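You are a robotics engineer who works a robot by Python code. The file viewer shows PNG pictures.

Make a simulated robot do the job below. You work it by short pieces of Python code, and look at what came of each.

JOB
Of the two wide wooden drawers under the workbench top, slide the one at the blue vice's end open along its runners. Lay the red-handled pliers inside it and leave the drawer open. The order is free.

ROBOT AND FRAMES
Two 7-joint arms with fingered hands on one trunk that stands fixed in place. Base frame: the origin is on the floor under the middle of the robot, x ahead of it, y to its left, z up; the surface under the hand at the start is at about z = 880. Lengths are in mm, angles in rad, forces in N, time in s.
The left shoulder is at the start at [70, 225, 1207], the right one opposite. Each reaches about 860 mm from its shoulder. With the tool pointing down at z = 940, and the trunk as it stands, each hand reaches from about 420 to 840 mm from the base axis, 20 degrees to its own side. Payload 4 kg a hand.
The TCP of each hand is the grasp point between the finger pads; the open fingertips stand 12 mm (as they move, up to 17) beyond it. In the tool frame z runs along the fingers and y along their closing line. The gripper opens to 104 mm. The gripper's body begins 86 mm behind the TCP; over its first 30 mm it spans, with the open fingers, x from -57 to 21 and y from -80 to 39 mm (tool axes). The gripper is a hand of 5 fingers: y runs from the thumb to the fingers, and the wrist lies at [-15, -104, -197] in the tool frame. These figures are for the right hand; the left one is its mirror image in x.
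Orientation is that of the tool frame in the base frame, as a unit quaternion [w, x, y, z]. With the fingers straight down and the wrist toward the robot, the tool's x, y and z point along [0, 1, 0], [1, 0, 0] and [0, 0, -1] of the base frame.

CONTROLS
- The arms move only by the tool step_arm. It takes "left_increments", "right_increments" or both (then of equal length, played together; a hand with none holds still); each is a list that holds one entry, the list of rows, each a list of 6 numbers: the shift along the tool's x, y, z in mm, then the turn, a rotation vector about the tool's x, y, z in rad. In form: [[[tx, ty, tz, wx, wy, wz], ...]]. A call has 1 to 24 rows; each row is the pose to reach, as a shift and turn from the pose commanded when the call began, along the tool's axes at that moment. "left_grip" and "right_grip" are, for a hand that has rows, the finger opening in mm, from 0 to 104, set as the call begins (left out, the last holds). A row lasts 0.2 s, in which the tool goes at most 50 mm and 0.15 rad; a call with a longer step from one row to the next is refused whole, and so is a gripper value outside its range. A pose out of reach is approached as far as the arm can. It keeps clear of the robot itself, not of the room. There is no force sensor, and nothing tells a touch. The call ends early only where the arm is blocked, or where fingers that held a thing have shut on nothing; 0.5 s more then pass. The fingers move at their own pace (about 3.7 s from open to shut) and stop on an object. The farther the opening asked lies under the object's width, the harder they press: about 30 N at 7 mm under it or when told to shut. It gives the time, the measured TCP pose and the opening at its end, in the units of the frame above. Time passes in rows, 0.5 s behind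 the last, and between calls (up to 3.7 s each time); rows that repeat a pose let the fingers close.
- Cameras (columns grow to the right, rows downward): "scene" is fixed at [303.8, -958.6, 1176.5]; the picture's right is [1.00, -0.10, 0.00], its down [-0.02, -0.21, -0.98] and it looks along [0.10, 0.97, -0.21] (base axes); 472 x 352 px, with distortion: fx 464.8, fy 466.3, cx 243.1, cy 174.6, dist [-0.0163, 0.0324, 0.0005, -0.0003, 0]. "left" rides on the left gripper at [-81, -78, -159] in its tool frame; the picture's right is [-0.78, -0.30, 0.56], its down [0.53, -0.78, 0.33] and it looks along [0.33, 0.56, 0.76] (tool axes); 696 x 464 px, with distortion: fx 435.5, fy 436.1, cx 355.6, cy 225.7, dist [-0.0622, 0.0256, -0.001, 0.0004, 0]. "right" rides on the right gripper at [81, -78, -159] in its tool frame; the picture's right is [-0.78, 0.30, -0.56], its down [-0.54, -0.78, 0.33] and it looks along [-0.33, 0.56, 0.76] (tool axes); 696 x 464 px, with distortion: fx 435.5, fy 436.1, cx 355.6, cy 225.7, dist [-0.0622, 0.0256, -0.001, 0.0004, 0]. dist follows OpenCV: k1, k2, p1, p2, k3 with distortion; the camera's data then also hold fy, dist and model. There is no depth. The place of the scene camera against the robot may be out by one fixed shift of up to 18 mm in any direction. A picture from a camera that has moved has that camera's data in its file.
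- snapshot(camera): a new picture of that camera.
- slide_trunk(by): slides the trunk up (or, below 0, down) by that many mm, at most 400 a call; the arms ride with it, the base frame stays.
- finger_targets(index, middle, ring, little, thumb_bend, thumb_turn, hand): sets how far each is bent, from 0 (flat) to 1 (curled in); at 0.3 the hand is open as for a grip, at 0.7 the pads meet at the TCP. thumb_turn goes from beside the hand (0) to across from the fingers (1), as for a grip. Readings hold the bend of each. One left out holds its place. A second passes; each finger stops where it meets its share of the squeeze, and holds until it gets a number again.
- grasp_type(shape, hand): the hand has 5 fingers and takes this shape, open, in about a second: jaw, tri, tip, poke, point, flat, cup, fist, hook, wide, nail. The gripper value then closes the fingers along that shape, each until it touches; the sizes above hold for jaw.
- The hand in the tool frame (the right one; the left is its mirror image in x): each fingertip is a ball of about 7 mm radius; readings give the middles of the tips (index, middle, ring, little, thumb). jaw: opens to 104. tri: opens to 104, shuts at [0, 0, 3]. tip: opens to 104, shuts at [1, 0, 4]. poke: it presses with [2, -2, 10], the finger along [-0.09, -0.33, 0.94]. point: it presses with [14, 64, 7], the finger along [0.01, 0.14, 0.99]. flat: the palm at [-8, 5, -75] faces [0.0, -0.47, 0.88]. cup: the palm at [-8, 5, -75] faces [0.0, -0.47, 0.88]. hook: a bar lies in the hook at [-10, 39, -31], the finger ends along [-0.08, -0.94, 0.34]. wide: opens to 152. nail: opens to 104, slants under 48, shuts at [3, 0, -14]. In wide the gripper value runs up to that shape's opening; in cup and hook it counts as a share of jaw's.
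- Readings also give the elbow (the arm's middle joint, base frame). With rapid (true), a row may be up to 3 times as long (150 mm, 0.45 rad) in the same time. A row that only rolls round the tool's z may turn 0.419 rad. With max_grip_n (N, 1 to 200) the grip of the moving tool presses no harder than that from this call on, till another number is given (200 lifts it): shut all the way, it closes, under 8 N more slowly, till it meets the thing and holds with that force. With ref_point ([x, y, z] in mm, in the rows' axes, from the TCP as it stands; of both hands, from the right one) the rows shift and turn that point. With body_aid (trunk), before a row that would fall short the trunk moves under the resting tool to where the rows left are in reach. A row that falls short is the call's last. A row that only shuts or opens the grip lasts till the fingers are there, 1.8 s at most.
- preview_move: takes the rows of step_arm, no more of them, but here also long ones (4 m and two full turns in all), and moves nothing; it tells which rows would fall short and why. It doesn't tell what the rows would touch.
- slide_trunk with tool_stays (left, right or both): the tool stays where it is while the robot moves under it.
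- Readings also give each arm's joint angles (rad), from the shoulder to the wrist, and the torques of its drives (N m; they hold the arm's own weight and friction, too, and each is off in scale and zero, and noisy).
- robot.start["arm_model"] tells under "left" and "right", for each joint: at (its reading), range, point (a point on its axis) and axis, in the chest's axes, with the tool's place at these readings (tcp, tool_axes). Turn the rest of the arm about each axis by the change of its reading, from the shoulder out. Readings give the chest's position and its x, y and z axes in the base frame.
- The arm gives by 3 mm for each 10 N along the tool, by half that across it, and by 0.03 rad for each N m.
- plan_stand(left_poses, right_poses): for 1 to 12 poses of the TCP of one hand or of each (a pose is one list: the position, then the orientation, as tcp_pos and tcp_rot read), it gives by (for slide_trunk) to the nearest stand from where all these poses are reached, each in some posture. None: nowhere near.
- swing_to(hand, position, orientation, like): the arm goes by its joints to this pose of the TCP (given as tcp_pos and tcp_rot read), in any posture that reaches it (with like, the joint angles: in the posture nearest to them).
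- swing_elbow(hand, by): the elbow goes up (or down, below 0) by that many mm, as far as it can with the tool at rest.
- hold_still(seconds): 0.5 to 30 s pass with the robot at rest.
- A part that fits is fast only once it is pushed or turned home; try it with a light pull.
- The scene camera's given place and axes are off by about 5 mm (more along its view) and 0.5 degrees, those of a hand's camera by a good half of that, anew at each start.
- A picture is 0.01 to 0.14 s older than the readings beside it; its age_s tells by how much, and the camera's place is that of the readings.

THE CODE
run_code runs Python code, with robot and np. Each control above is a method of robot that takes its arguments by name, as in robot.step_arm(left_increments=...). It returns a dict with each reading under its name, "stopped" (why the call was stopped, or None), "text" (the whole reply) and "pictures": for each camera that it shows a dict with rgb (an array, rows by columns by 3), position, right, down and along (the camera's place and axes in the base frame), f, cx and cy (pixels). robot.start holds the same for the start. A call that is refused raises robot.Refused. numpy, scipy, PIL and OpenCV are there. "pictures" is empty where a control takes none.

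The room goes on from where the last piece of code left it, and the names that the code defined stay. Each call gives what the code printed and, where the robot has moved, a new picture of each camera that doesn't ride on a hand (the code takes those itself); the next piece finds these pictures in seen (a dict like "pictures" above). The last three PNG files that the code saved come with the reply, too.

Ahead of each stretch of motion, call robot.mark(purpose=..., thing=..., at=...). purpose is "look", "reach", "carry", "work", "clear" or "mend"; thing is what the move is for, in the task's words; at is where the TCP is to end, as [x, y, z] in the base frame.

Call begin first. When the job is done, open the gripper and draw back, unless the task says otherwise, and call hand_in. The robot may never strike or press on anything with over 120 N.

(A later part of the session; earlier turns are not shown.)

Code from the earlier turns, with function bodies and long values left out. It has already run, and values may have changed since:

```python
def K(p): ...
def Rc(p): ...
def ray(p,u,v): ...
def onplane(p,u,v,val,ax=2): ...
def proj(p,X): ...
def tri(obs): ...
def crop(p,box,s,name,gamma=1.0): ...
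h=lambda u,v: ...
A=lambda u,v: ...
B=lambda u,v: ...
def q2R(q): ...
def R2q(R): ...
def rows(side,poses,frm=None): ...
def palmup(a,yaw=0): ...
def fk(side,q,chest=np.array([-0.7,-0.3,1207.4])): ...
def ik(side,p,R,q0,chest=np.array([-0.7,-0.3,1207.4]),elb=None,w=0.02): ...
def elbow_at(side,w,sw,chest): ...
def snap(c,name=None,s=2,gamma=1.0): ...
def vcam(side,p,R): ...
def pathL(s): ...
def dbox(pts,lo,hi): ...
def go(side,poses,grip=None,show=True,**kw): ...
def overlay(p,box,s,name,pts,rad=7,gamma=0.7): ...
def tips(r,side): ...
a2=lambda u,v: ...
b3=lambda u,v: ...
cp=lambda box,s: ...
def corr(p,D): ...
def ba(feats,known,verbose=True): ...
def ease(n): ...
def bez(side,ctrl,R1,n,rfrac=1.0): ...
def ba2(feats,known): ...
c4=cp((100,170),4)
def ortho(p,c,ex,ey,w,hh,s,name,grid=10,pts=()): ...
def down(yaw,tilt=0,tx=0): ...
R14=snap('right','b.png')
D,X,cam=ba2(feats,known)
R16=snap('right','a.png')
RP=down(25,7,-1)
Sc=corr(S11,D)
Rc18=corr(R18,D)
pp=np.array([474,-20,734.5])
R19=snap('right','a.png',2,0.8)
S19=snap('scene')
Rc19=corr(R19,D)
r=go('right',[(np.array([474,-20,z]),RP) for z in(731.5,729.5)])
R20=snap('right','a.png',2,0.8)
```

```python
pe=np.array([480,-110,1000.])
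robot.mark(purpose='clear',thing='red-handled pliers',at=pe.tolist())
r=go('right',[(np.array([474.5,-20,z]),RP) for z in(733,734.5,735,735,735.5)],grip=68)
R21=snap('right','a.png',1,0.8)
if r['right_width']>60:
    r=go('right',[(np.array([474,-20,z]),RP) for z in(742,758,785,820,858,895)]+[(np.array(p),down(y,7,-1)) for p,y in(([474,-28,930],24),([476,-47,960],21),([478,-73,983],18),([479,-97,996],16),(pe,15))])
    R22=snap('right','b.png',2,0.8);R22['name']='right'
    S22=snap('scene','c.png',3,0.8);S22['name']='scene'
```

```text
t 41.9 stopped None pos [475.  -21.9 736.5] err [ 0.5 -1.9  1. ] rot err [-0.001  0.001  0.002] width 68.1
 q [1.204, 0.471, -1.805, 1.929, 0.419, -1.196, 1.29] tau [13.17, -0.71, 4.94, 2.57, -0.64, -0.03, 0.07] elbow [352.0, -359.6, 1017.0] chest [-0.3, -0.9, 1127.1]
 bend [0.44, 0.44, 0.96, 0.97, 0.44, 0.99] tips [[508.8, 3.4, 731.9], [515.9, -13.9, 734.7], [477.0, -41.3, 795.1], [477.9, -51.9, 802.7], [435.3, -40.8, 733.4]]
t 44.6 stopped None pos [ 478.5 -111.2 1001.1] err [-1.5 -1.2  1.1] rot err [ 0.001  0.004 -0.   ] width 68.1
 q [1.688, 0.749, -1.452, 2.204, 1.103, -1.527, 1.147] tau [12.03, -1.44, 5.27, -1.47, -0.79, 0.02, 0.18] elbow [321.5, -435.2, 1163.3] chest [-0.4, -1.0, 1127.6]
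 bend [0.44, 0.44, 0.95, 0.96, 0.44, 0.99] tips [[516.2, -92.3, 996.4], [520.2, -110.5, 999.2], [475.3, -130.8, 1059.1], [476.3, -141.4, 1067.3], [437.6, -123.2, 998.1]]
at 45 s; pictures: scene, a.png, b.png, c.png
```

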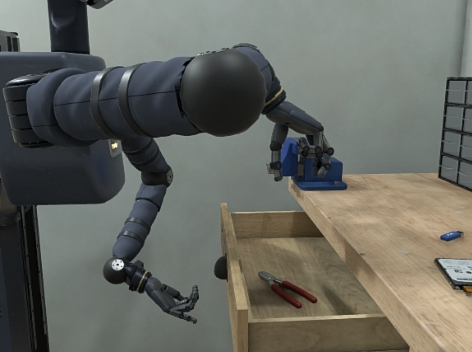

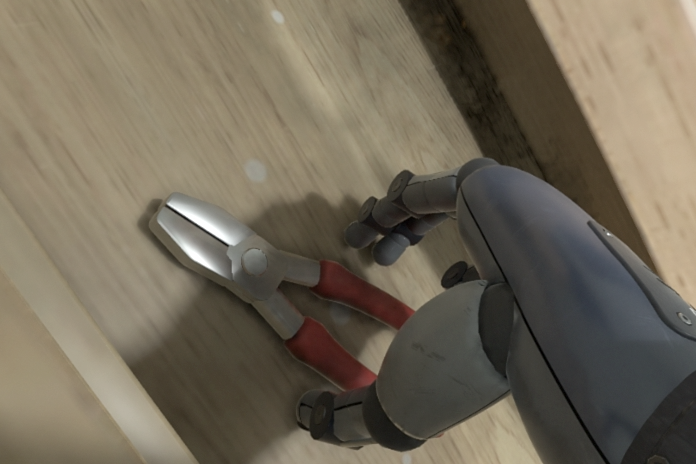

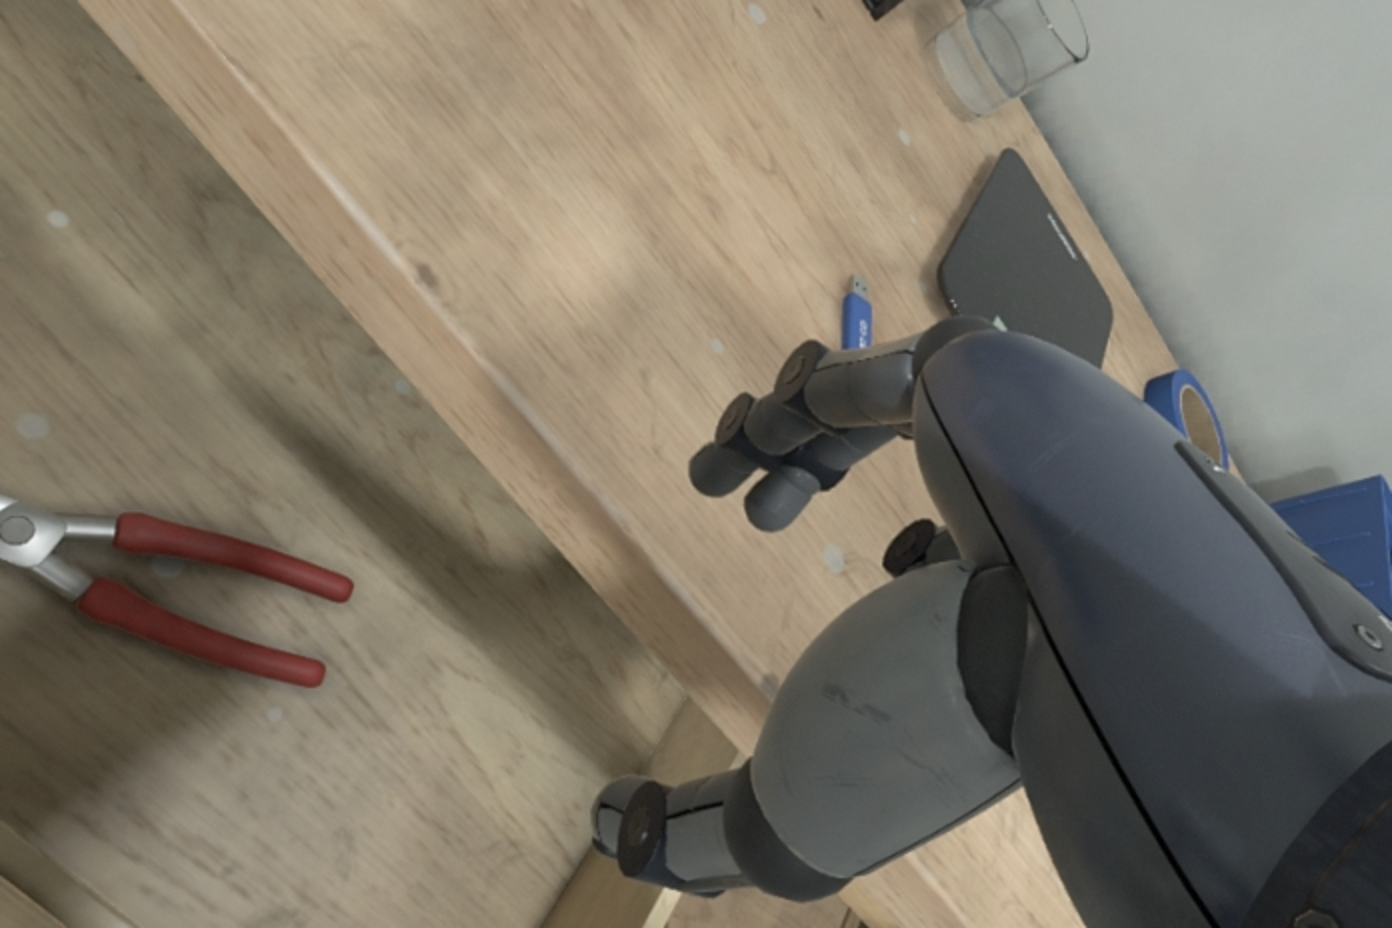

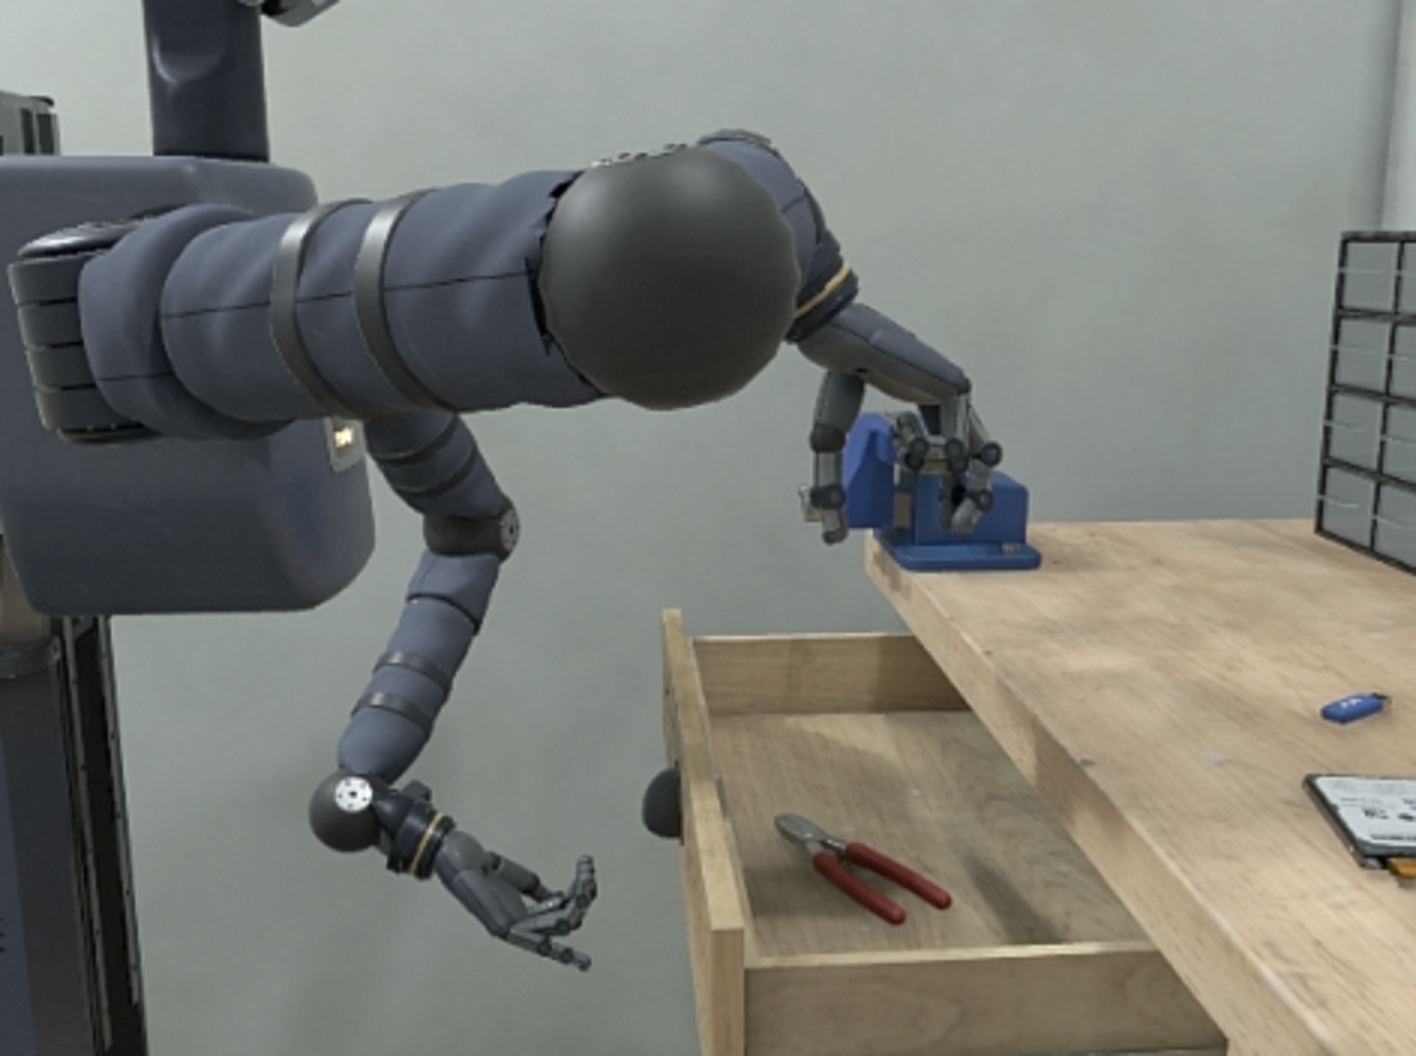

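Request:
hand_in()

```text
Handed in.
```

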